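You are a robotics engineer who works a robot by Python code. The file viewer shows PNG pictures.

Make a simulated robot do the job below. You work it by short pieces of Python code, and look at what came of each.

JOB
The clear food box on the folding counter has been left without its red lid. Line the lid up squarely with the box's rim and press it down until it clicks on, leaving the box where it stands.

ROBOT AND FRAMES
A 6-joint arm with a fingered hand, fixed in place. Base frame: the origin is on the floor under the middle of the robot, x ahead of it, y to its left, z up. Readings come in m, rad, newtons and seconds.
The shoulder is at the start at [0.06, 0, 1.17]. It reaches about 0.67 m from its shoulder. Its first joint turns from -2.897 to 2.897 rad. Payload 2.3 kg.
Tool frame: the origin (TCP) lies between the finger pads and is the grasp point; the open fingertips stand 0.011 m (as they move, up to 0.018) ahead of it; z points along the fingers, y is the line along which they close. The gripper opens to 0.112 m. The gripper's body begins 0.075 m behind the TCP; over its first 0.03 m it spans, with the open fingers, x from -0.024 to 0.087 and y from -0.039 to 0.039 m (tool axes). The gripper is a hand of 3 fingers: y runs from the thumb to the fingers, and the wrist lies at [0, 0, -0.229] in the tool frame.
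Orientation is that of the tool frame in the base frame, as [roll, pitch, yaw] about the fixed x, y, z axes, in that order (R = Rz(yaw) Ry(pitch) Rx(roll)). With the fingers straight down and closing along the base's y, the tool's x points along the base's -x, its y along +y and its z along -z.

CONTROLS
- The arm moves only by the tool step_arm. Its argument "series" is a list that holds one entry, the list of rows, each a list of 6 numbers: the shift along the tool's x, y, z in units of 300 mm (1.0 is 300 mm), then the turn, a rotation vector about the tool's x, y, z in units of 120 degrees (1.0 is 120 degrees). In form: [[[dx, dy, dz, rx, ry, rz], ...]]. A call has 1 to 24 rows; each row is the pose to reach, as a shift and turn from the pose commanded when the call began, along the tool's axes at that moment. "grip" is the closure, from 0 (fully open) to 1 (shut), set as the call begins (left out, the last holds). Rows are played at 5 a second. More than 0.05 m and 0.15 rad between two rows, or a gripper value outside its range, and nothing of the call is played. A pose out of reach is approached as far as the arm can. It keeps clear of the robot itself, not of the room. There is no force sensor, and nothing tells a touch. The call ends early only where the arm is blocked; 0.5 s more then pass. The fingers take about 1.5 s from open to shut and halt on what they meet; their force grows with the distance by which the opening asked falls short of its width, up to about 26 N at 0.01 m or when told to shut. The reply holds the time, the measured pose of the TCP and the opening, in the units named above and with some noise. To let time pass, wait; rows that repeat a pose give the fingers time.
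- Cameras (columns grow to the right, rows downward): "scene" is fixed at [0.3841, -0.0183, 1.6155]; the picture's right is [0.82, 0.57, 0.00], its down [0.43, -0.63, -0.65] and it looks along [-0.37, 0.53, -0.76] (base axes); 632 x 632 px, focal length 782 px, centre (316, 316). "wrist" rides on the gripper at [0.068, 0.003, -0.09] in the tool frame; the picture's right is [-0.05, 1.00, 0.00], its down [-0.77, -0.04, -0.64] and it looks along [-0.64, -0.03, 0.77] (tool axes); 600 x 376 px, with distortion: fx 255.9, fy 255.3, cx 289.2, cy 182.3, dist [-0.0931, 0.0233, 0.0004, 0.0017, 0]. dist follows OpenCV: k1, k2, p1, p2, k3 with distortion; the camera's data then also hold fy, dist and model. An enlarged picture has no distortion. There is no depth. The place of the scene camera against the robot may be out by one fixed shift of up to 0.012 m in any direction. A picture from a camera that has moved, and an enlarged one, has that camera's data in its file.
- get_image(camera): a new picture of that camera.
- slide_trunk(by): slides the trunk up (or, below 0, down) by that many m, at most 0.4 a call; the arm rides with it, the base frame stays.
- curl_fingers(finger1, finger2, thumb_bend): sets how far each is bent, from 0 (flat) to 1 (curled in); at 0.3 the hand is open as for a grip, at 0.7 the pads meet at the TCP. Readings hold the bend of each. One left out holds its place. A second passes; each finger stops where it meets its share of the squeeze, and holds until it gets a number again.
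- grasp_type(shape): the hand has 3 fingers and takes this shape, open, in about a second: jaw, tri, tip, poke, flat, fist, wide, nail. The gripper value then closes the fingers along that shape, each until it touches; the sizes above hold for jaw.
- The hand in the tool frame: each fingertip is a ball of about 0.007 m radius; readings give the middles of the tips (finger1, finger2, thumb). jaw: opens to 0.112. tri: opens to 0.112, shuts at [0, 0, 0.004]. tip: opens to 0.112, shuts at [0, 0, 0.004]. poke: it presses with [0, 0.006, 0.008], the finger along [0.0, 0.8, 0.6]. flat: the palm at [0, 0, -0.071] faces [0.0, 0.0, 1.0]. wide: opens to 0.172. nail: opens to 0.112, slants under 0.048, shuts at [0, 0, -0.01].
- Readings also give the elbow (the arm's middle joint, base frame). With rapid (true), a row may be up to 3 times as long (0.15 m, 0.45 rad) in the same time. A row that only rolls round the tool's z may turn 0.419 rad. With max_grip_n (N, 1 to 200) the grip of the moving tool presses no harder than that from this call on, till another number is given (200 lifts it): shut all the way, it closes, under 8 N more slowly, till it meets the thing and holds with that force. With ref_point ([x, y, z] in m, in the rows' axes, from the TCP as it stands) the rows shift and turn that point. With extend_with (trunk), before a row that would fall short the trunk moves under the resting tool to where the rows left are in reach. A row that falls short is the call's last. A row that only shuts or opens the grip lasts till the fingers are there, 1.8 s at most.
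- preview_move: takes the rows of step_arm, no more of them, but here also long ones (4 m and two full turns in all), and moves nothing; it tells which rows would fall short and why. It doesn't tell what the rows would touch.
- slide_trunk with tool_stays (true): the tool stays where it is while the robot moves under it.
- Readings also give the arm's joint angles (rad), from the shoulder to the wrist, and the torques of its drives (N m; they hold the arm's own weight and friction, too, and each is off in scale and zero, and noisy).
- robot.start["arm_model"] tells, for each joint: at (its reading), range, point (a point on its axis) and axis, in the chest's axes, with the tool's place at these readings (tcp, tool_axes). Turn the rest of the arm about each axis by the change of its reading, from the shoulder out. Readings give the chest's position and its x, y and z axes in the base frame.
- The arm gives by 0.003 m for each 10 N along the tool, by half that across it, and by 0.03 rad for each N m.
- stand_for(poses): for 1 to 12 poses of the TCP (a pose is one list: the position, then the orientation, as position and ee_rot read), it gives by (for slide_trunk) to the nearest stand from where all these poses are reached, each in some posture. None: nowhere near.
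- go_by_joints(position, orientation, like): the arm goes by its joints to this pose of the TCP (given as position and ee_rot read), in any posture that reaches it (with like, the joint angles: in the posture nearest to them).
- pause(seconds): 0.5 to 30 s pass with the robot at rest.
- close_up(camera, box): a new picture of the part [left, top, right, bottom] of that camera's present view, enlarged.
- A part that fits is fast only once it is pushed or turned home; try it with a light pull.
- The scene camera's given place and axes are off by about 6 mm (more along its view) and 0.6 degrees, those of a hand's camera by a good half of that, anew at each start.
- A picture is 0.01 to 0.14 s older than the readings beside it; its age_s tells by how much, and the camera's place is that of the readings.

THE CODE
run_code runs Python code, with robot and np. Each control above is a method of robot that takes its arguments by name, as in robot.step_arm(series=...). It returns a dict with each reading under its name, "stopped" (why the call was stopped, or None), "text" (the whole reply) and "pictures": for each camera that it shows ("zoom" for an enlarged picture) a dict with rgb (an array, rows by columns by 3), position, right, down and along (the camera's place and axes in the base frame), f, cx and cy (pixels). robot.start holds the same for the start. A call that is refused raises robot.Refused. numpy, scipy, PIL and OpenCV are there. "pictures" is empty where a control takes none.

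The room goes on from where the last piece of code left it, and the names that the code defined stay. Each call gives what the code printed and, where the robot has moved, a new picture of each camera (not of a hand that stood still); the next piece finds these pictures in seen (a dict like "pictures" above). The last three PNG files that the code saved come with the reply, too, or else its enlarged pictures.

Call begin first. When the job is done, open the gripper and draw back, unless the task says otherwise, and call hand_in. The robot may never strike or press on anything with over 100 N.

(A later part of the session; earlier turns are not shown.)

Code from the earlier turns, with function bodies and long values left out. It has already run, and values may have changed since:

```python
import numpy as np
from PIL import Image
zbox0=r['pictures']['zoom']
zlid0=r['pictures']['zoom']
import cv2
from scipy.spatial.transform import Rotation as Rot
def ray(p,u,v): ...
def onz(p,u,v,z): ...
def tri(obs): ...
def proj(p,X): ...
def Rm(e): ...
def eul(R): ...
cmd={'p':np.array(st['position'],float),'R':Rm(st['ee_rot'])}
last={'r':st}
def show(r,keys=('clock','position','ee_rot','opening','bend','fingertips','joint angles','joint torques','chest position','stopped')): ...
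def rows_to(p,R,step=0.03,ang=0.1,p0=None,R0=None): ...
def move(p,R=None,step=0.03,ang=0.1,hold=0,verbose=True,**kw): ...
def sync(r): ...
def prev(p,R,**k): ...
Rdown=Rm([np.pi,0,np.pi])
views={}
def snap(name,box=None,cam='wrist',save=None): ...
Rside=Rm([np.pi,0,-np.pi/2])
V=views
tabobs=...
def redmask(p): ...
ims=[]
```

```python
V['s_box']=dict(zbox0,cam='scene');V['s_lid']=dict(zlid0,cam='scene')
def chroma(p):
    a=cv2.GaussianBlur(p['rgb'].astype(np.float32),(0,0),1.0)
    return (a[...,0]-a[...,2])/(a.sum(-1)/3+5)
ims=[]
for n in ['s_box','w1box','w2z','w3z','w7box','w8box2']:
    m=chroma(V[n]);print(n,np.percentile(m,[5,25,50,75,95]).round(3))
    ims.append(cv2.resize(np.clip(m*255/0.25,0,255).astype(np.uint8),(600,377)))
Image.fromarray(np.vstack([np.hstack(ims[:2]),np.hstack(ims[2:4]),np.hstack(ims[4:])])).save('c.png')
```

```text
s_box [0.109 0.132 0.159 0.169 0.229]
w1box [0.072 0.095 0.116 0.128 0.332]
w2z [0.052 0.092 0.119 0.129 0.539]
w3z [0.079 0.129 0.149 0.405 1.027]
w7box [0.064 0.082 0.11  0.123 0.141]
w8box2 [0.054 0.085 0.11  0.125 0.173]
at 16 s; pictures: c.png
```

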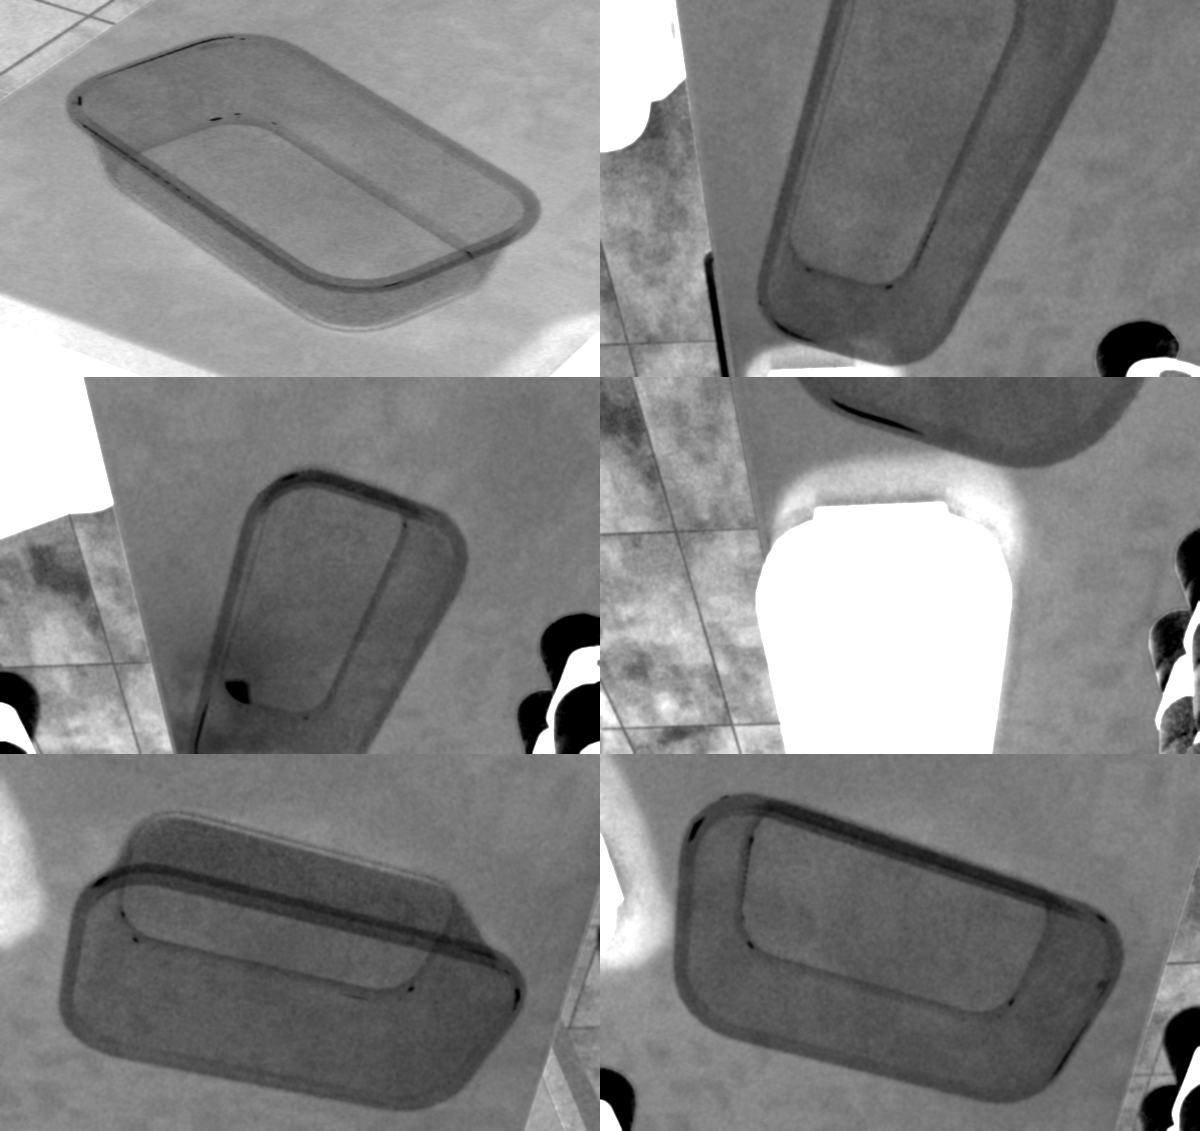

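```python
from scipy.optimize import least_squares
from scipy.spatial import ConvexHull
from scipy.ndimage import map_coordinates
def rrect(L,W,r,n=8):
    pts=[]
    for k,(sx,sy) in enumerate([(1,1),(-1,1),(-1,-1),(1,-1)]):
        a=np.linspace(0,np.pi/2,n)+k*np.pi/2
        pts.append(np.c_[sx*(L/2-r)+r*np.cos(a),sy*(W/2-r)+r*np.sin(a)])
    return np.vstack(pts)
def place(P2,z,cx,cy,yaw):
    c,s=np.cos(yaw),np.sin(yaw)
    return np.c_[cx+c*P2[:,0]-s*P2[:,1],cy+s*P2[:,0]+c*P2[:,1],np.full(len(P2),z)]
def sdhull(uv,pts):
    h=ConvexHull(uv);E=h.equations
    return (pts@E[:,:2].T+E[:,2]).max(1)
def corr(p,d):
    # d: shift (3) and turn (3) in camera axes
    A=np.c_[p['right'],p['down'],p['along']]
    U,_,Vt=np.linalg.svd(A);A=U@Vt
    q=dict(p);q['position']=np.array(p['position'])+A@d[:3];B=A@Rot.from_rotvec(d[3:6]).as_matrix()
    q['right'],q['down'],q['along']=B.T
    return q
def rim3d(b,t=0.0012):
    cx,cy,yaw,z,L,W,r=b
    return np.vstack([place(rrect(L-2*t*(1-np.cos(a)),W-2*t*(1-np.cos(a)),r-t*(1-np.cos(a))),z+t*np.sin(a),cx,cy,yaw) for a in (-0.8,0,0.8,1.4)])
def lid3d(l):
    cx,cy,yaw,zb,zs,zt,L,W,r,ins=l
    return np.vstack([place(rrect(L,W,r),zb,cx,cy,yaw),place(rrect(L,W,r),zs,cx,cy,yaw),place(rrect(L-2*ins,W-2*ins,r-ins),zt,cx,cy,yaw)])
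rimpts={'w8box2':[(140,39),(100,60),(80,97),(76,170),(74,230),(90,265),(135,287),(260,318),(400,350),(445,335),(490,275),(523,215),(515,175),(490,150)],
'w7box':[(130,109),(90,125),(72,160),(59,250),(75,288),(110,302),(260,331),(410,357),(455,338),(495,290),(526,245),(510,203)],
'w2z':[(430,125),(460,155),(468,185),(455,222),(410,303),(375,365),(190,365),(215,255),(245,140)],
'w1box':[(230,5),(192,150),(157,292),(170,325),(200,343),(300,365),(345,342),(420,205),(505,40)],
'w3z':[(200,8),(235,38),(330,70),(420,92),(480,78),(520,42),(545,3)],
's_box':[(250,56),(300,68),(420,180),(545,298),(570,350),(555,395),(70,180),(90,132),(150,97),(210,65),(85,220)]}
def f(x):
    return np.concatenate([sdhull(proj(V[n],rim3d(x)),np.array(p,float))/V[n]['f']*600 for n,p in rimpts.items() if n[0]=='w'])
s=least_squares(f,[0.125,0.41,-0.3,0.96,0.16,0.09,0.02],x_scale=0.01,loss='soft_l1');print(s.x.round(4),np.std(s.fun));box0=s.x
# lid contours
def lidcontour(p,thr=0.55):
    m=cv2.GaussianBlur(redmask(p).astype(np.float32),(0,0),0.7)
    b=(m>thr).astype(np.uint8)
    b=cv2.morphologyEx(b,cv2.MORPH_OPEN,np.ones((3,3),np.uint8))
    c=max(cv2.findContours(b,cv2.RETR_EXTERNAL,cv2.CHAIN_APPROX_NONE)[0],key=cv2.contourArea)[:,0].astype(float)
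    H,Wd=b.shape
    return c[(c[:,0]>2)&(c[:,1]>2)&(c[:,0]<Wd-3)&(c[:,1]<H-3)]
lidpts={}
for n in ['w1lid','w3z','w6z','w8lid','s_lid']:
    c=lidcontour(V[n])
    if n=='w1lid': c=c[~((c[:,1]<62)&(c[:,0]>228)&(c[:,0]<366))]
    if n=='w3z': c=c[~((c[:,1]<150)&(c[:,0]>208)&(c[:,0]<355))]
    if n=='w8lid': c=c[~((c[:,0]>425)&(c[:,1]>85)&(c[:,1]<275))]
    if n=='s_lid': c=c[~((c[:,0]>495)&(c[:,1]>350))&~(c[:,0]<52)]
    lidpts[n]=c[::8]
def f(x):
    return np.concatenate([sdhull(proj(V[n],lid3d(x)),p)/V[n]['f']*600 for n,p in lidpts.items() if n[0]=='w']+[[(x[9]-0.003)/0.001]])
s=least_squares(f,[0.335,0.37,0,0.91,0.925,0.929,0.17,0.098,0.025,0.003],x_scale=0.01,loss='soft_l1');print(s.x.round(4),np.std(s.fun));lid0=s.x
def overlay(p,P,col=(0,255,0),hull=True,img=None):
    im=p['rgb'].copy() if img is None else img
    uv=proj(p,P)
    if hull: uv=uv[ConvexHull(uv).vertices]
    cv2.polylines(im,[np.round(uv*16).astype(np.int32)],True,col,1,cv2.LINE_AA,4)
    return im
def grid(ims,name,cols=2,size=(600,377)):
    ims=[cv2.resize(i,size) if i.shape[1::-1]!=size else i for i in ims]
    while len(ims)%cols: ims.append(np.zeros_like(ims[0]))
    Image.fromarray(np.vstack([np.hstack(ims[i:i+cols]) for i in range(0,len(ims),cols)])).save(name)
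grid([overlay(V[n],rim3d(box0)) for n in rimpts],'a.png')
grid([overlay(V[n],lid3d(lid0)) for n in list(lidpts)+['w5z']],'b.png')
```

```text
[ 0.1237  0.4103 -0.3327  0.9602  0.1625  0.0904  0.0243] 3.325143431552828
[3.301e-01 3.705e-01 1.100e-03 9.070e-01 9.288e-01 9.299e-01 1.657e-01
 9.020e-02 2.440e-02 2.000e-04] 22.761900276943724
at 16 s; pictures: a.png, b.png
```

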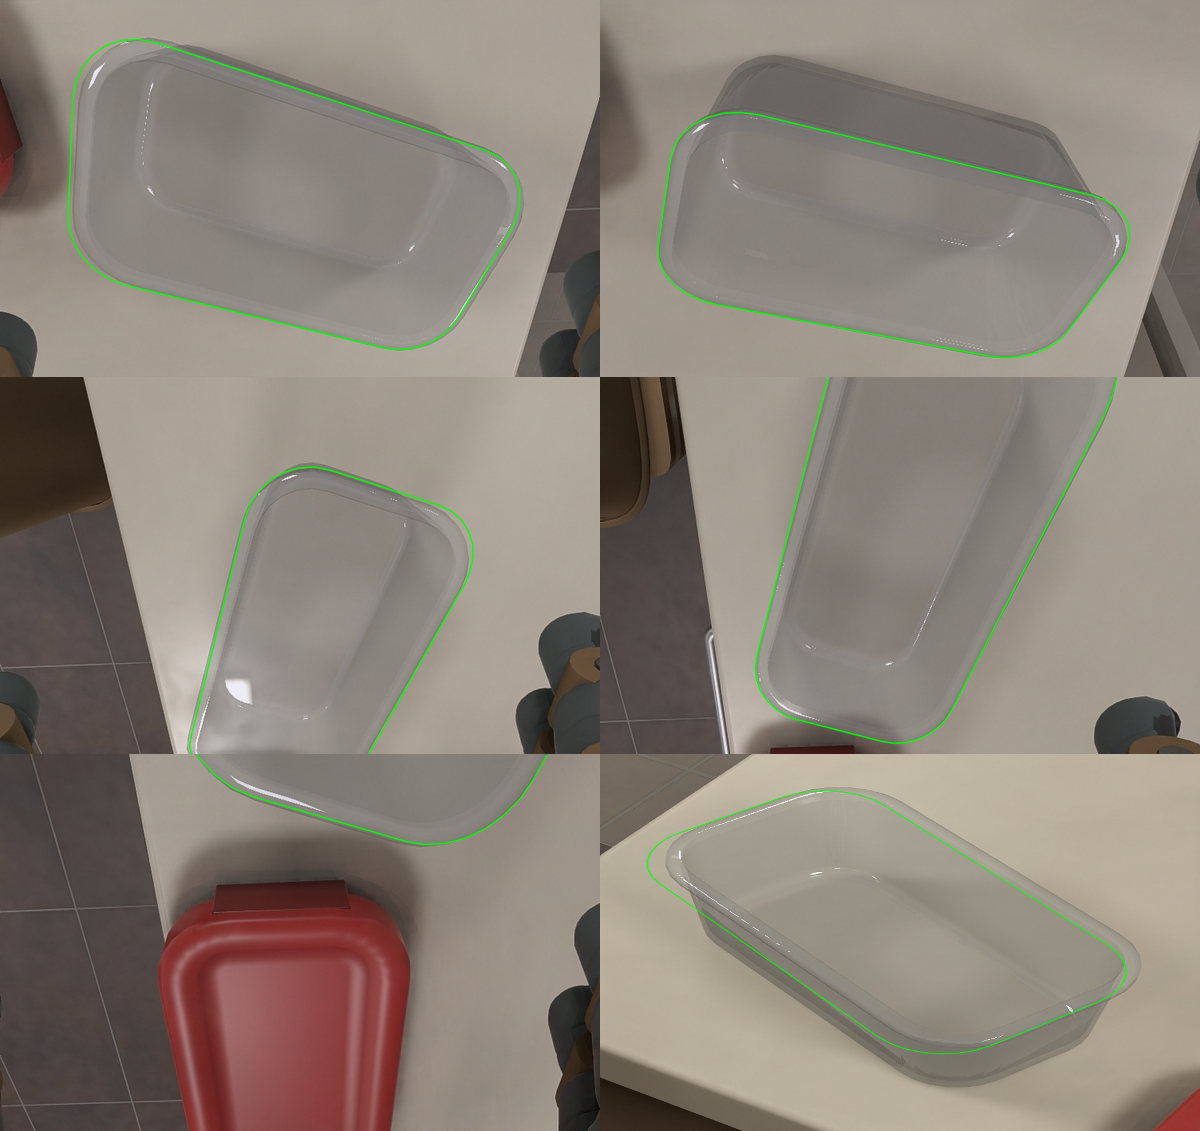

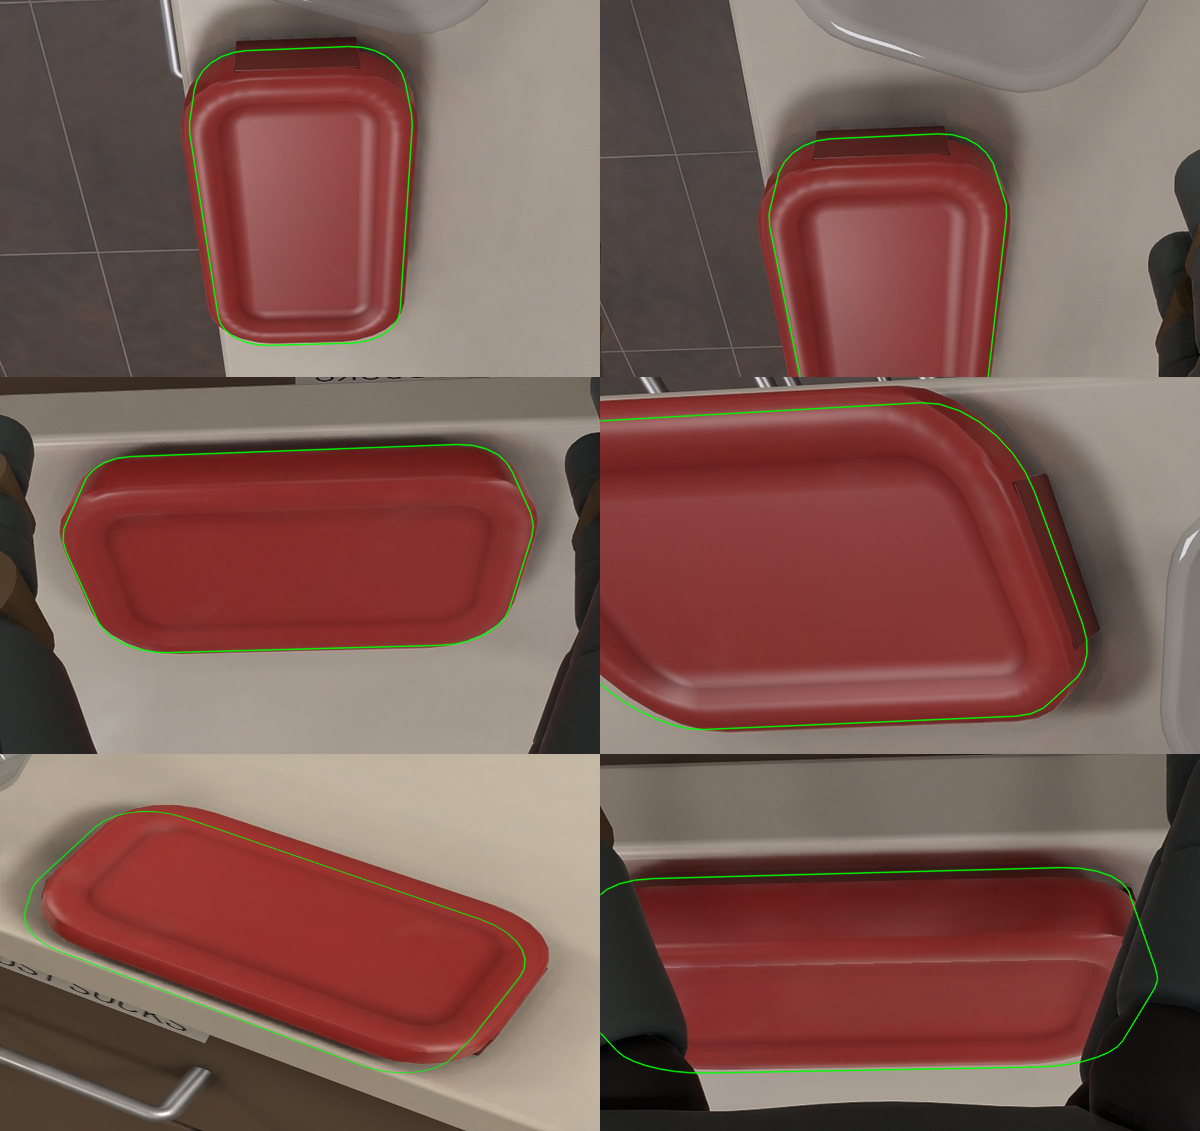

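```python
def outline_samples(p,P,spacing=8):
    uv=proj(p,P);uv=uv[ConvexHull(uv).vertices]
    c=uv.mean(0);out=[]
    seg=np.roll(uv,-1,0)-uv;ln=np.linalg.norm(seg,axis=1);cum=np.r_[0,np.cumsum(ln)]
    for s in np.arange(0,cum[-1],spacing):
        i=np.searchsorted(cum,s,'right')-1
        q=uv[i]+seg[i]*(s-cum[i])/ln[i];n=np.array([seg[i][1],-seg[i][0]])/ln[i]
        if n@(q-c)<0:n=-n
        out.append(np.r_[q,n])
    return np.array(out)
def edge_lid(p,P,rng=16,spacing=8):
    m=redmask(p);H,W=m.shape;res=[]
    t=np.arange(-rng,rng+.01,0.25)
    a=p['rgb'].astype(float);m2=a[...,0]-a[...,1]
    m2=cv2.GaussianBlur(m2,(0,0),0.8)
    for u,v,nx,ny in outline_samples(p,P,spacing):
        xs=u+t*nx;ys=v+t*ny
        if xs.min()<1 or ys.min()<1 or xs.max()>W-2 or ys.max()>H-2: continue
        pr=map_coordinates(m2,[ys,xs],order=1);g=-(pr[4:]-pr[:-4])
        i=np.argmax(g)
        if g[i]>6 and 0<i<len(g)-1: res.append([xs[i+2],ys[i+2]])
    return np.array(res)
l1=lid0.copy();l1[6]=0.167;l1[7]=0.096;l1[3]=0.91;l1[4]=0.925;l1[9]=0.003;l1[1]=0.3695
Vc=dict(V)
lidpts={}
for n in ['w1lid','w3z','w6z','w8lid','s_lid','w5z']:
    c=edge_lid(V[n],lid3d(l1),rng=26 if n=='s_lid' else 12)
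    if n=='w1lid': c=c[~((c[:,1]<62)&(c[:,0]>228)&(c[:,0]<366))]
    if n=='w3z': c=c[~((c[:,1]<150)&(c[:,0]>208)&(c[:,0]<355))]
    if n=='w8lid': c=c[~((c[:,0]>425)&(c[:,1]>85)&(c[:,1]<275))]
    if n=='s_lid': c=c[~((c[:,0]>495)&(c[:,1]>350))&~(c[:,0]<52)]
    if n=='w5z': c=c[(c[:,0]>110)&(c[:,0]<470)]
    lidpts[n]=c
tabobs['tn'].append(('w8lid',413,105));tabobs['bn'].append(('w8lid',447,96));tabobs['bf'].append(('w8lid',500,252));tabobs['tf'].append(('w8lid',475,273))
grp=lambda n: n[:2] if n[0]=='w' else 's'
groups=['w1','w2','w3','w5','w6','w7','w8']
def unpack(x):
    return x[:7],x[7:17],x[17:23],x[23:29],x[29:29+6*len(groups)].reshape(-1,6),x[29+6*len(groups):].reshape(-1,3)
def camof(n,dw,ds,dv):
    if n[0]=='s': return corr(V[n],ds)
    return corr(V[n],dw+dv[groups.index(grp(n))])
def F(x):
    b,l,dw,ds,dv,T=unpack(x);R=[]
    for n,p in rimpts.items(): R.append(sdhull(proj(camof(n,dw,ds,dv),rim3d(b)),np.array(p,float))/1.5)
    for n,p in lidpts.items(): R.append(sdhull(proj(camof(n,dw,ds,dv),lid3d(l)),p)/2.5)
    for i,(k,o) in enumerate(tabobs.items()):
        for n,u,v in o: R.append((proj(camof(n,dw,ds,dv),T[i])[0]-[u,v])/1.5)
    R+= [dw/np.r_[[0.003]*3,[0.005]*3],ds/np.r_[[0.009]*3,[0.01]*3],(dv/np.r_[[0.0005]*3,[0.002]*3]).ravel(),[(l[9]-0.003)/0.001]]
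    return np.concatenate(R)
x0=np.r_[box0,l1,np.zeros(12+6*len(groups)),[0.246,0.345,0.924,0.246,0.394,0.924,0.246,0.345,0.903,0.246,0.394,0.903]]
s=least_squares(F,x0,x_scale=0.003,loss='soft_l1',max_nfev=40)
b,l,dw,ds,dv,T=unpack(s.x)
np.set_printoptions(suppress=True,linewidth=160)
print('box',b.round(4));print('lid',l.round(4));print('dw',dw.round(4),'ds',ds.round(4));print(dv.round(4));print(T.round(4));print(np.std(s.fun))
sd=np.sqrt(np.diag(np.linalg.inv(s.jac.T@s.jac)));print(sd[:29].round(4))
grid([overlay(camof(n,dw,ds,dv),rim3d(b)) for n in rimpts],'a.png')
ims=[]
for n in lidpts:
    im=overlay(camof(n,dw,ds,dv),lid3d(l))
    for q in lidpts[n]: cv2.circle(im,tuple(np.round(q).astype(int)),1,(0,0,255),-1)
    ims.append(im)
grid(ims,'b.png')
```

```text
box [ 0.1236  0.4094 -0.3345  0.9601  0.1627  0.0909  0.0262]
lid [ 0.3301  0.3687 -0.0015  0.9121  0.9275  0.9289  0.169   0.0972  0.0293  0.003 ]
dw [-0.0011 -0.0004 -0.0005  0.001   0.0026 -0.0019] ds [-0.0072  0.0051 -0.0013  0.003   0.002   0.0131]
[[-0.0006  0.0002 -0.0004 -0.0018 -0.0006 -0.0011]
 [ 0.0001  0.0001 -0.0002 -0.0002  0.0002  0.0008]
 [ 0.0003 -0.0001  0.0002 -0.0001  0.0004  0.    ]
 [ 0.      0.     -0.     -0.      0.0003  0.0001]
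 [ 0.0001 -0.0001  0.0004  0.0027  0.0004  0.    ]
 [ 0.0002  0.0002 -0.0001 -0.0004  0.0011  0.0007]
 [-0.0006 -0.0003  0.      0.0005 -0.0017 -0.0008]]
[[0.2455 0.3443 0.9244]
 [0.2453 0.3934 0.9249]
 [0.2451 0.3444 0.903 ]
 [0.2446 0.3934 0.9043]]
0.35298396081339956
[0.0006 0.0006 0.0046 0.003  0.0008 0.0005 0.0008 0.0006 0.0006 0.0036 0.003  0.0031 0.0031 0.0007 0.0003 0.0005 0.001  0.0007 0.002  0.0023 0.0026 0.0025
 0.0028 0.0052 0.0055 0.0031 0.0062 0.0063 0.0042]
at 16 s; pictures: a.png, b.png
```

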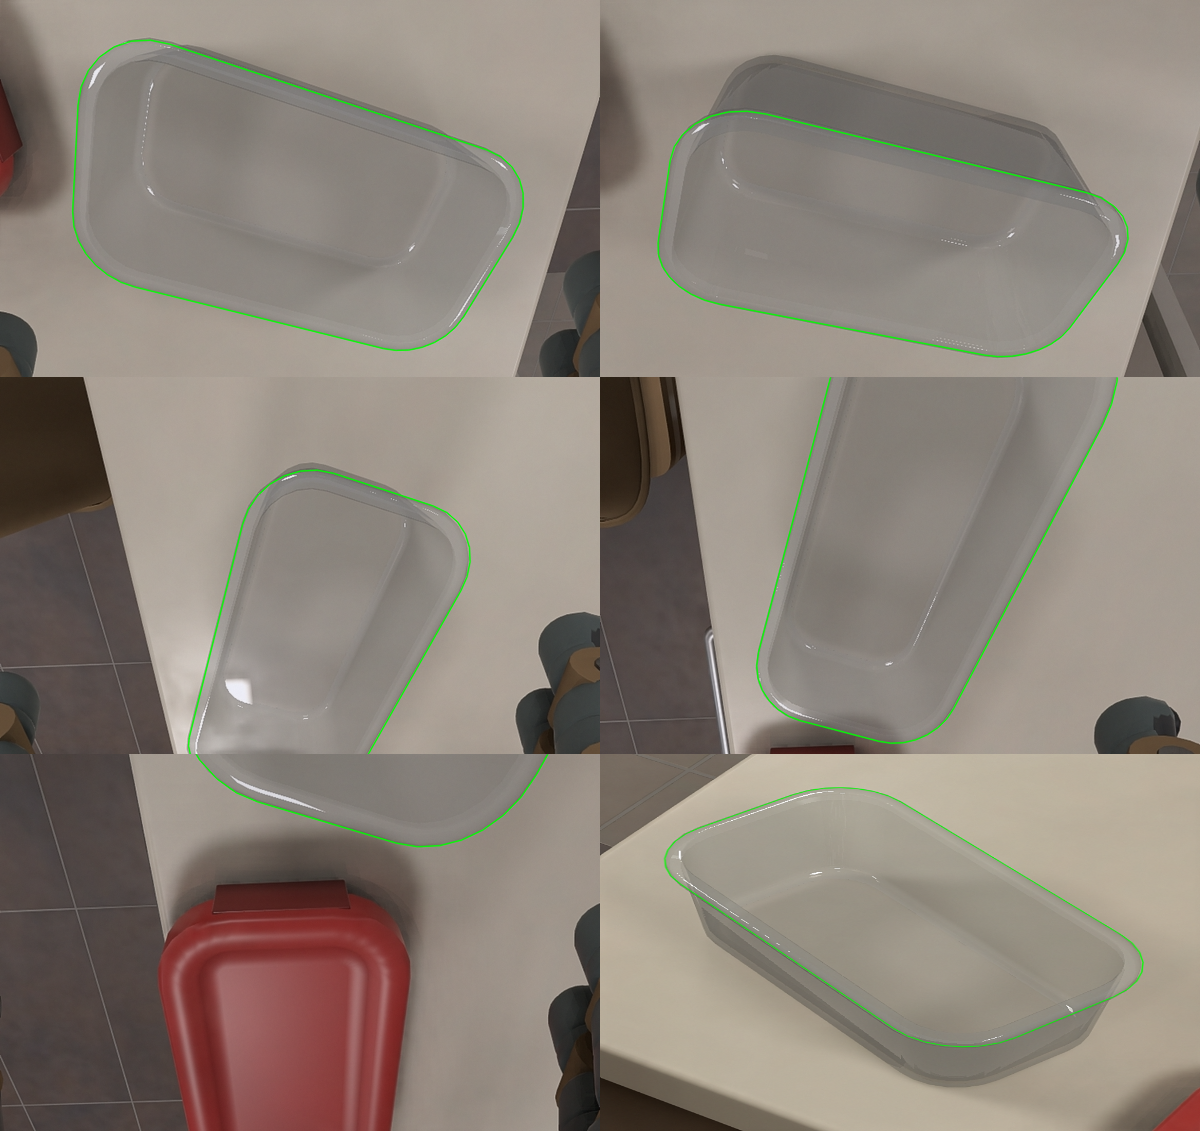

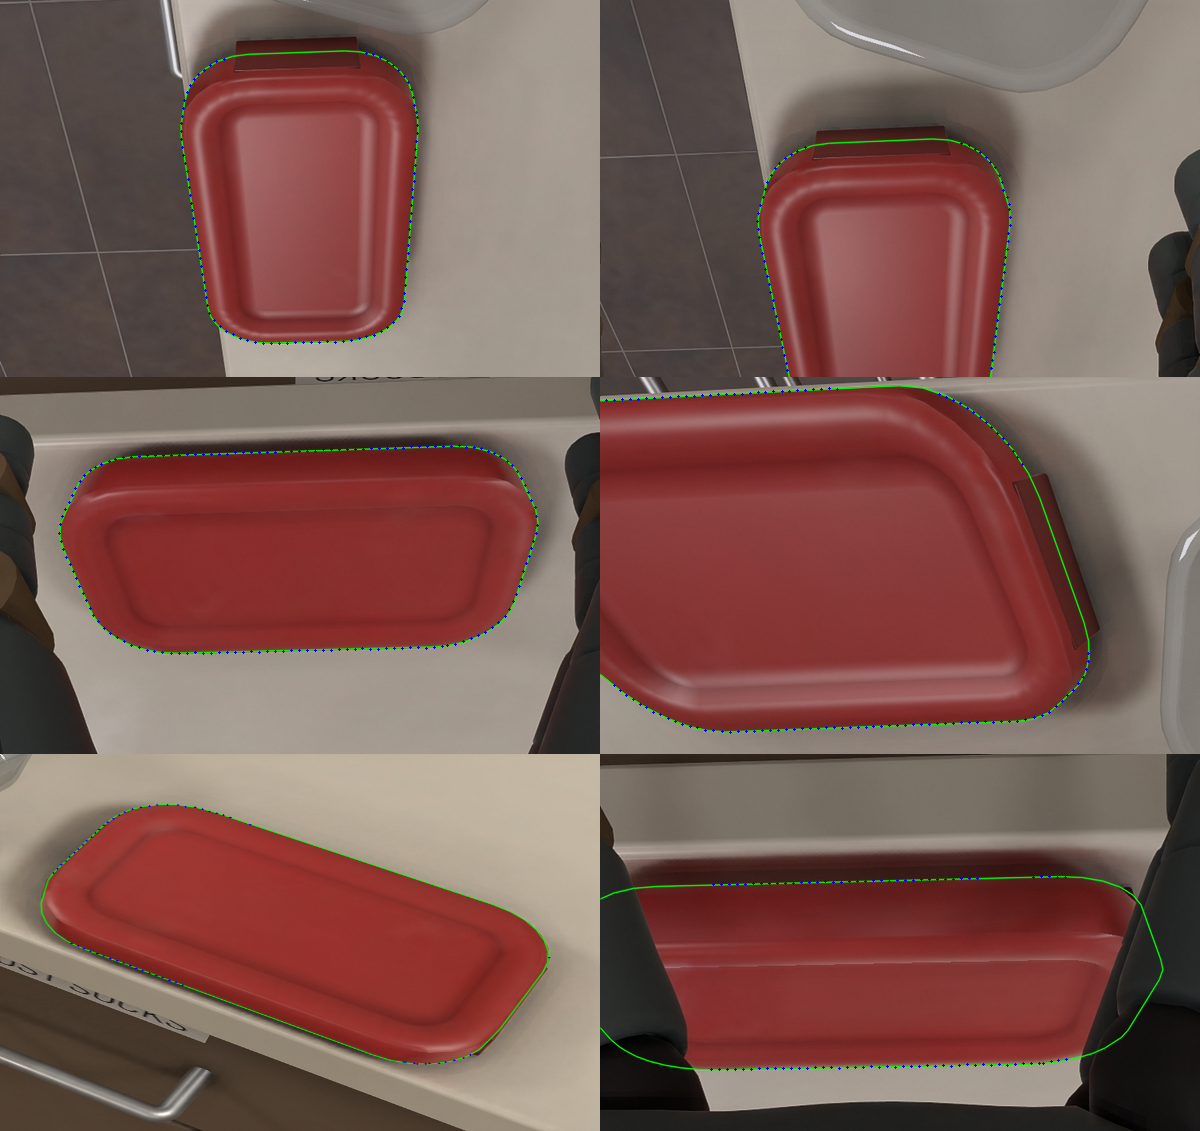

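```python
box=b.copy();lid=l.copy();DW=dw.copy();DS=ds.copy()
Rz=lambda a:Rot.from_euler('z',a).as_matrix();Ry=lambda a:Rot.from_euler('y',a).as_matrix();Rx=lambda a:Rot.from_euler('x',a).as_matrix()
r=move([0.20,0.35,1.05],Rdown,ang=0.14)
for th in [4,6,8,10,12]:
    Rg=Ry(-np.radians(th))@Rdown
    print(th,prev([0.33,0.369,0.925],Rg).split('\n')[0],'|',prev([0.33,0.369,1.0],Rg).split('\n')[0],'|',prev([0.1236,0.4094,0.96],Rz(-0.3345)@Rg).split('\n')[0])
r=move(cmd['p'],hold=4,grip=0.135)
snap('hand',[330,230,520,460],cam='scene',save='a.png')
```

```text
clock 19.0; position [0.2013, 0.35, 1.0509]; ee_rot [-3.141, -0.004, -3.141]; opening 0.1122; bend [0.3, 0.3, 0.3]; fingertips [[0.0108, 0.0614, 0.0051], [-0.01, 0.0618, 0.0047], [0.0002, -0.0632, 0.0035]]; joint angles [-1.182, 0.682, 0.0, 1.26, -0.4, 1.417, -0.798]; joint torques [0.52, -8.09, -0.25, -2.69, 0.1, 0.01, -0.06]; chest position [-0.0005, 0.0035, 1.1698]; stopped None; 
  err mm [1.3 0.  0.9] rot [-0.001  0.004  0.001]
4 would fall short: row 2 (row 2: the arm is stretched; short by 0.006 m and 0.0 rad; no clear posture reaches the last pose from here; it does with the tool turned by [0.262, 0.0, 0.017] rad about the base axes; with extend_with the robot looks for a place from which the rows are in reach) | would fall short: row 2 (row 2: the arm is stretched; short by 0.012 m and 0.0 rad; no clear posture reaches the last pose from here; it does with the tool turned by [0.262, 0.0, 0.017] rad about the base axes; with extend_with the robot looks for a place from which the rows are in reach) | every row is in reach
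6 every row is in reach | would fall short: row 2 (row 2: the arm is stretched; short by 0.005 m and 0.0 rad; the last pose is in reach with the trunk moved by 0.05 m; with extend_with the robot looks for a place from which the rows are in reach) | every row is in reach
8 every row is in reach | every row is in reach | every row is in reach
10 every row is in reach | every row is in reach | every row is in reach
12 every row is in reach | every row is in reach | every row is in reach
clock 20.9; position [0.2014, 0.3497, 1.0508]; ee_rot [-3.141, -0.002, -3.139]; opening 0.0962; bend [0.35, 0.35, 0.36]; fingertips [[0.0097, 0.0552, 0.0048], [-0.0091, 0.0557, 0.0046], [-0.0001, -0.0557, 0.0045]]; joint angles [-1.18, 0.682, 0.0, 1.262, -0.4, 1.415, -0.799]; joint torques [0.16, -7.52, -0.3, -2.87, 0.04, 0.04, 0.01]; chest position [-0.0005, 0.0035, 1.1698]; stopped None; 
  err mm [ 1.4 -0.3  0.8] rot [-0.001  0.002  0.003]
at 21 s; pictures: scene, wrist, a.png
```

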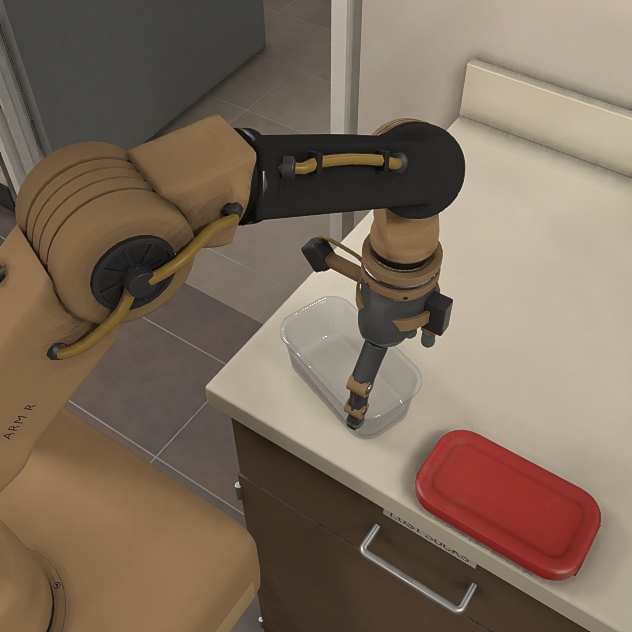

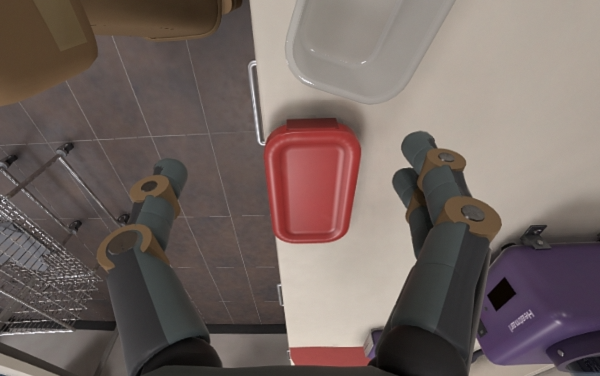

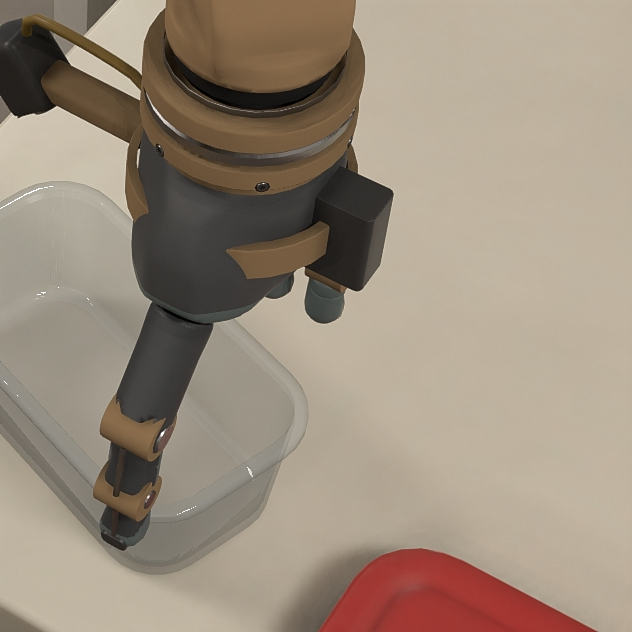

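```python
def tips_world(r):
    return np.array(r['position'])+np.array(r['fingertips'])@Rm(r['ee_rot']).T
def draw_tips(p,r,im):
    for X in tips_world(r):
        uv=proj(p,X)[0];d=np.linalg.norm(X-p['position']);zc=(X-p['position'])@p['along']
        cv2.circle(im,tuple(np.round(uv*16).astype(int)),int(16*p['f']*0.007/zc),(255,255,0),1,cv2.LINE_AA,4)
    return im
p1=corr(snap('t1',[120,130,220,210]),DW);p2=corr(snap('t2',[360,115,480,215]),DW)
ims=[draw_tips(p,last['r'],p['rgb'].copy()) for p in (p1,p2)]
TH=np.radians(8);Rg=Ry(-TH)@Rdown
r=move([0.30,0.365,1.0],Rg,grip=0.0)
r=move([0.3294,0.3690,0.96],Rg,step=0.02)
p=corr(snap('w9'),DW);ims.append(draw_tips(p,r,overlay(p,lid3d(lid))))
p=corr(snap('s9',[400,400,620,620],cam='scene'),DS);ims.append(draw_tips(p,r,overlay(p,lid3d(lid))))
grid(ims,'a.png')
```

```text
clock 22.3; position [0.301, 0.3655, 1.0004]; ee_rot [3.136, 0.136, -3.139]; opening 0.1119; bend [0.29, 0.29, 0.29]; fingertips [[0.0098, 0.063, 0.005], [-0.0096, 0.062, 0.0045], [0.0002, -0.0642, 0.0041]]; joint angles [-1.044, 1.0, 0.0, 0.902, -0.515, 1.379, -0.876]; joint torques [-0.34, -9.15, -0.3, -2.68, -0.03, -0.04, 0.03]; chest position [-0.0003, 0.0036, 1.1698]; stopped None; 
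  err mm [1.  0.5 0.4] rot [0.006 0.004 0.003]
clock 23.5; position [0.3302, 0.3698, 0.9603]; ee_rot [3.137, 0.137, -3.14]; opening 0.1119; bend [0.29, 0.29, 0.29]; fingertips [[0.0098, 0.063, 0.005], [-0.0096, 0.062, 0.0045], [0.0002, -0.0642, 0.0041]]; joint angles [-0.99, 1.237, 0.0, 0.609, -0.531, 1.44, -0.96]; joint torques [-0.17, -9.76, -0.25, -2.71, 0.02, -0.05, 0.04]; chest position [-0.0002, 0.0036, 1.1698]; stopped None; 
  err mm [0.8 0.8 0.3] rot [0.005 0.003 0.002]
at 23 s; pictures: scene, wrist, a.png
```

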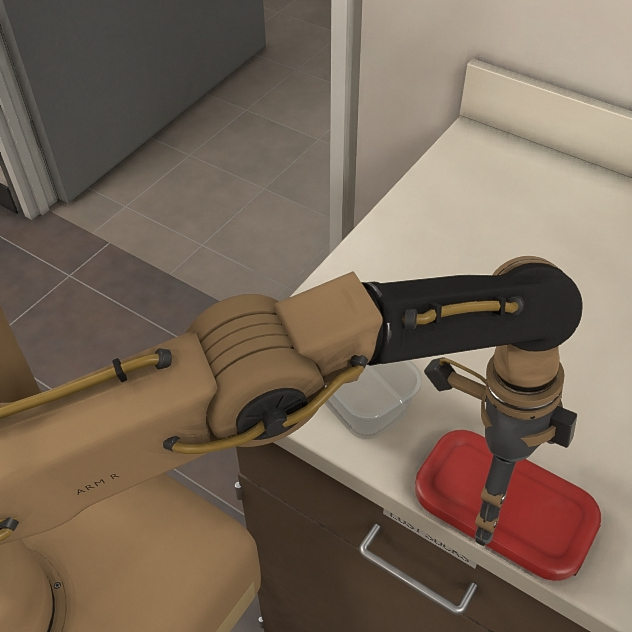

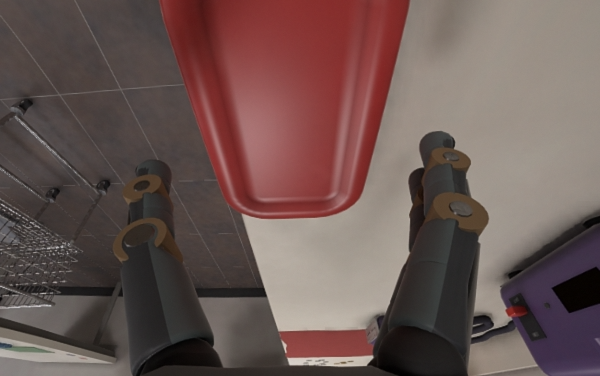

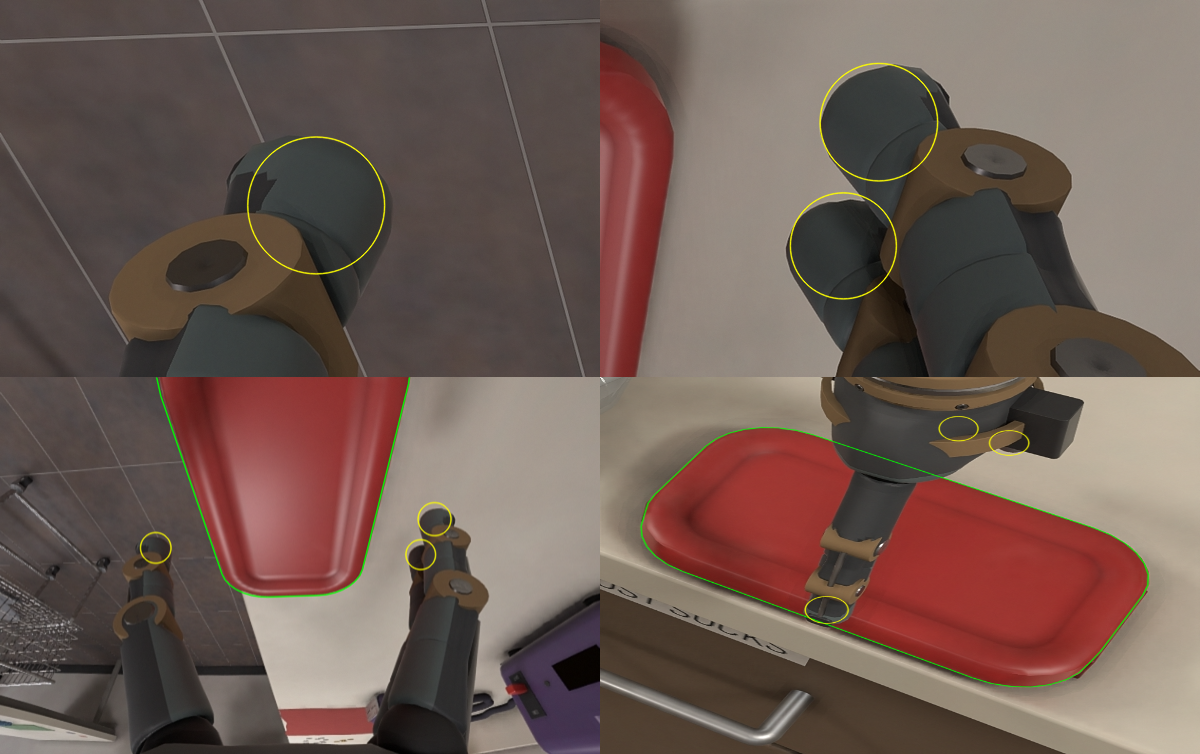

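```python
r=move([0.3290,0.3683,0.9243],Rg,step=0.01)
print(tips_world(r).round(4))
ims=[]
p=corr(snap('w10'),DW);ims.append(draw_tips(p,r,overlay(p,lid3d(lid))))
p=corr(snap('s10',[400,400,620,620],cam='scene'),DS);ims.append(draw_tips(p,r,overlay(p,lid3d(lid))))
grid(ims,'a.png')
```

```text
clock 24.9; position [0.3315, 0.3693, 0.9242]; ee_rot [3.137, 0.137, 3.141]; opening 0.1119; bend [0.29, 0.29, 0.29]; fingertips [[0.0098, 0.063, 0.005], [-0.0096, 0.062, 0.0045], [0.0002, -0.0642, 0.0041]]; joint angles [-0.99, 1.309, 0.0, 0.628, -0.494, 1.328, -0.908]; joint torques [0.08, -9.33, -0.24, -3.18, -0.05, 0.02, -0.01]; chest position [-0.0001, 0.0036, 1.1698]; stopped None; 
  err mm [ 2.5  1.  -0.1] rot [0.005 0.003 0.   ]
[[0.3225 0.4323 0.9182]
 [0.3416 0.4313 0.9213]
 [0.3319 0.3051 0.9198]]
at 25 s; pictures: scene, wrist, a.png
```

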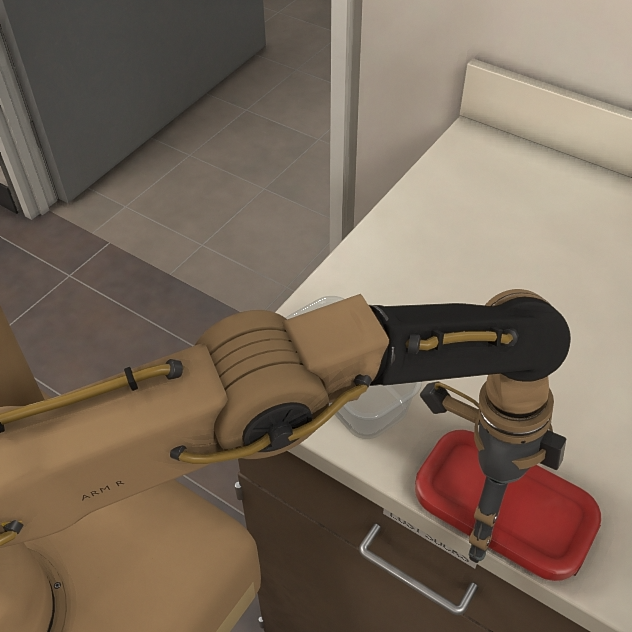

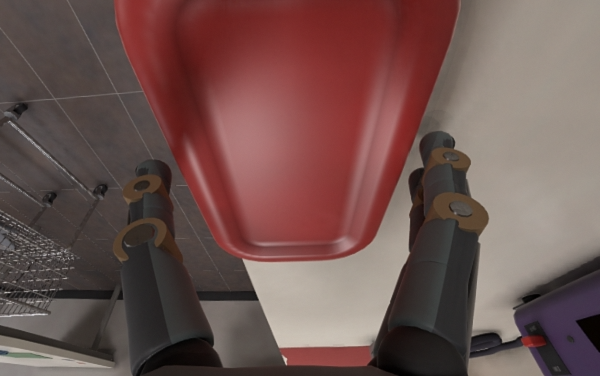

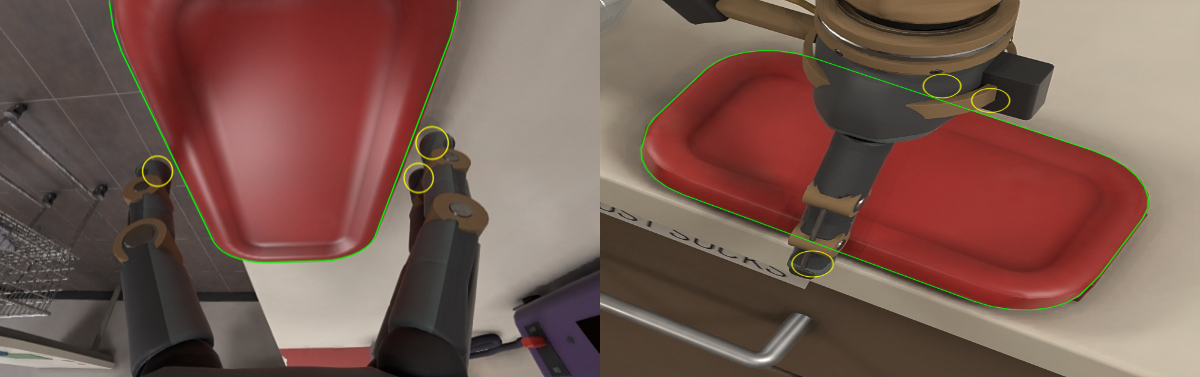

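```python
r=move([0.3283,0.3680,0.9220],Rg,step=0.01)
print(tips_world(r).round(4))
r=move(cmd['p'],hold=2,grip=0.09)
r=move(cmd['p'],hold=5,grip=1.0,max_grip_n=14)
print(tips_world(r).round(4))
ims=[]
p=corr(snap('w11'),DW);ims.append(draw_tips(p,r,overlay(p,lid3d(lid))))
p=corr(snap('s11',[400,400,620,620],cam='scene'),DS);ims.append(draw_tips(p,r,overlay(p,lid3d(lid))))
grid(ims,'a.png');r11=r
```

```text
clock 26.2; position [0.3288, 0.3691, 0.9215]; ee_rot [3.137, 0.137, 3.141]; opening 0.1119; bend [0.29, 0.29, 0.29]; fingertips [[0.0098, 0.063, 0.005], [-0.0096, 0.062, 0.0045], [0.0002, -0.0642, 0.0041]]; joint angles [-0.993, 1.304, 0.0, 0.654, -0.487, 1.302, -0.894]; joint torques [-0.01, -9.44, -0.29, -2.85, -0.02, -0.02, 0.02]; chest position [-0.0001, 0.0037, 1.1698]; stopped None; 
  err mm [ 0.5  1.1 -0.5] rot [0.005 0.003 0.   ]
[[0.3198 0.4321 0.9155]
 [0.3389 0.4311 0.9186]
 [0.3292 0.3049 0.9171]]
clock 27.9; position [0.3289, 0.3692, 0.9214]; ee_rot [3.137, 0.137, 3.141]; opening 0.1001; bend [0.35, 0.35, 0.35]; fingertips [[0.0099, 0.0556, 0.0051], [-0.0102, 0.0565, 0.0056], [0.0001, -0.0567, 0.005]]; joint angles [-0.993, 1.304, 0.0, 0.653, -0.487, 1.302, -0.894]; joint torques [0.27, -9.46, -0.28, -2.93, -0.03, 0.01, 0.0]; chest position [-0.0001, 0.0037, 1.1698]; stopped None; 
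  err mm [ 0.6  1.2 -0.6] rot [0.005 0.003 0.   ]
clock 29.5; position [0.3289, 0.3692, 0.9214]; ee_rot [3.137, 0.137, 3.141]; opening 0.0946; bend [0.36, 0.36, 0.37]; fingertips [[0.0091, 0.0542, 0.0049], [-0.0105, 0.0541, 0.0043], [-0.0003, -0.0531, 0.0032]]; joint angles [-0.993, 1.304, 0.0, 0.653, -0.487, 1.302, -0.894]; joint torques [0.08, -9.43, -0.3, -3.01, -0.04, -0.01, 0.0]; chest position [-0.0001, 0.0037, 1.1698]; stopped None; 
  err mm [ 0.6  1.2 -0.6] rot [0.005 0.003 0.   ]
[[0.3206 0.4234 0.9155]
 [0.3399 0.4233 0.9188]
 [0.3296 0.3161 0.918 ]]
at 30 s; pictures: scene, wrist, a.png
```

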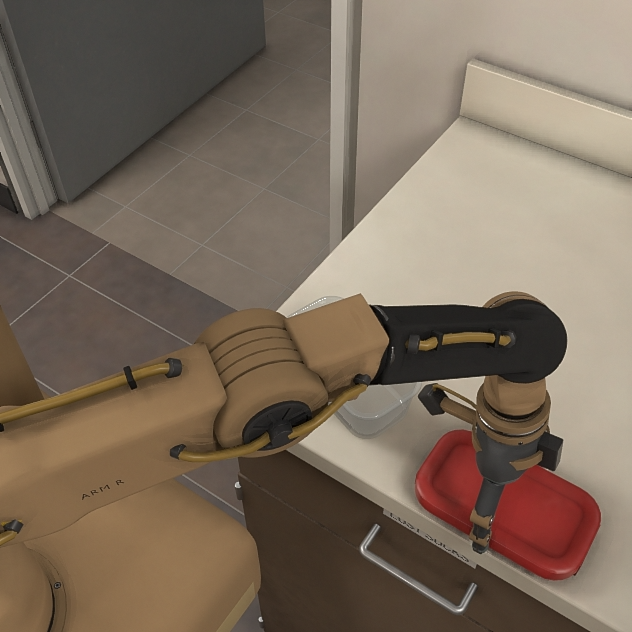

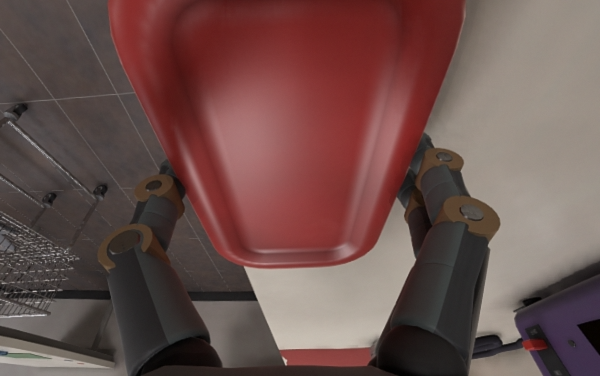

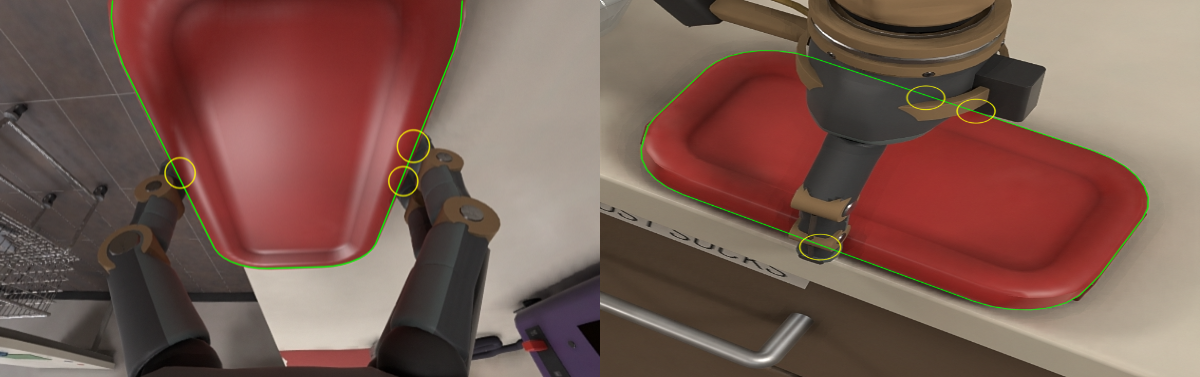

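```python
r=move([0.3275,0.3680,0.945],Rg,step=0.006)
snap('w12')
r=move([0.315,0.3680,1.0],Rg,step=0.012)
print(tips_world(r).round(4))
snap('w13');snap('s13',[400,370,632,602],cam='scene',save='a.png');r13=r
```

```text
clock 30.9; position [0.3268, 0.3678, 0.9455]; ee_rot [3.137, 0.137, 3.141]; opening 0.0946; bend [0.36, 0.36, 0.37]; fingertips [[0.0091, 0.0542, 0.0049], [-0.0105, 0.0541, 0.0043], [-0.0003, -0.0531, 0.0032]]; joint angles [-0.993, 1.232, 0.0, 0.693, -0.501, 1.342, -0.911]; joint torques [0.02, -8.97, -0.27, -3.27, -0.07, 0.03, -0.05]; chest position [-0.0001, 0.0037, 1.1698]; stopped None; 
  err mm [-0.7 -0.2  0.5] rot [0.005 0.003 0.   ]
clock 32.2; position [0.315, 0.3701, 1.0003]; ee_rot [3.137, 0.137, -3.14]; opening 0.0945; bend [0.36, 0.36, 0.37]; fingertips [[0.0091, 0.0542, 0.0049], [-0.0105, 0.0541, 0.0043], [-0.0003, -0.0531, 0.0032]]; joint angles [-1.019, 1.079, 0.0, 0.745, -0.545, 1.471, -0.946]; joint torques [0.68, -8.62, -0.26, -3.26, -0.1, 0.01, -0.03]; chest position [-0.0002, 0.0037, 1.1698]; stopped None; 
  err mm [0.  2.1 0.3] rot [0.005 0.003 0.002]
[[0.3065 0.4243 0.9944]
 [0.3259 0.4242 0.9977]
 [0.3159 0.317  0.9969]]
at 32 s; pictures: scene, wrist, a.png
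```

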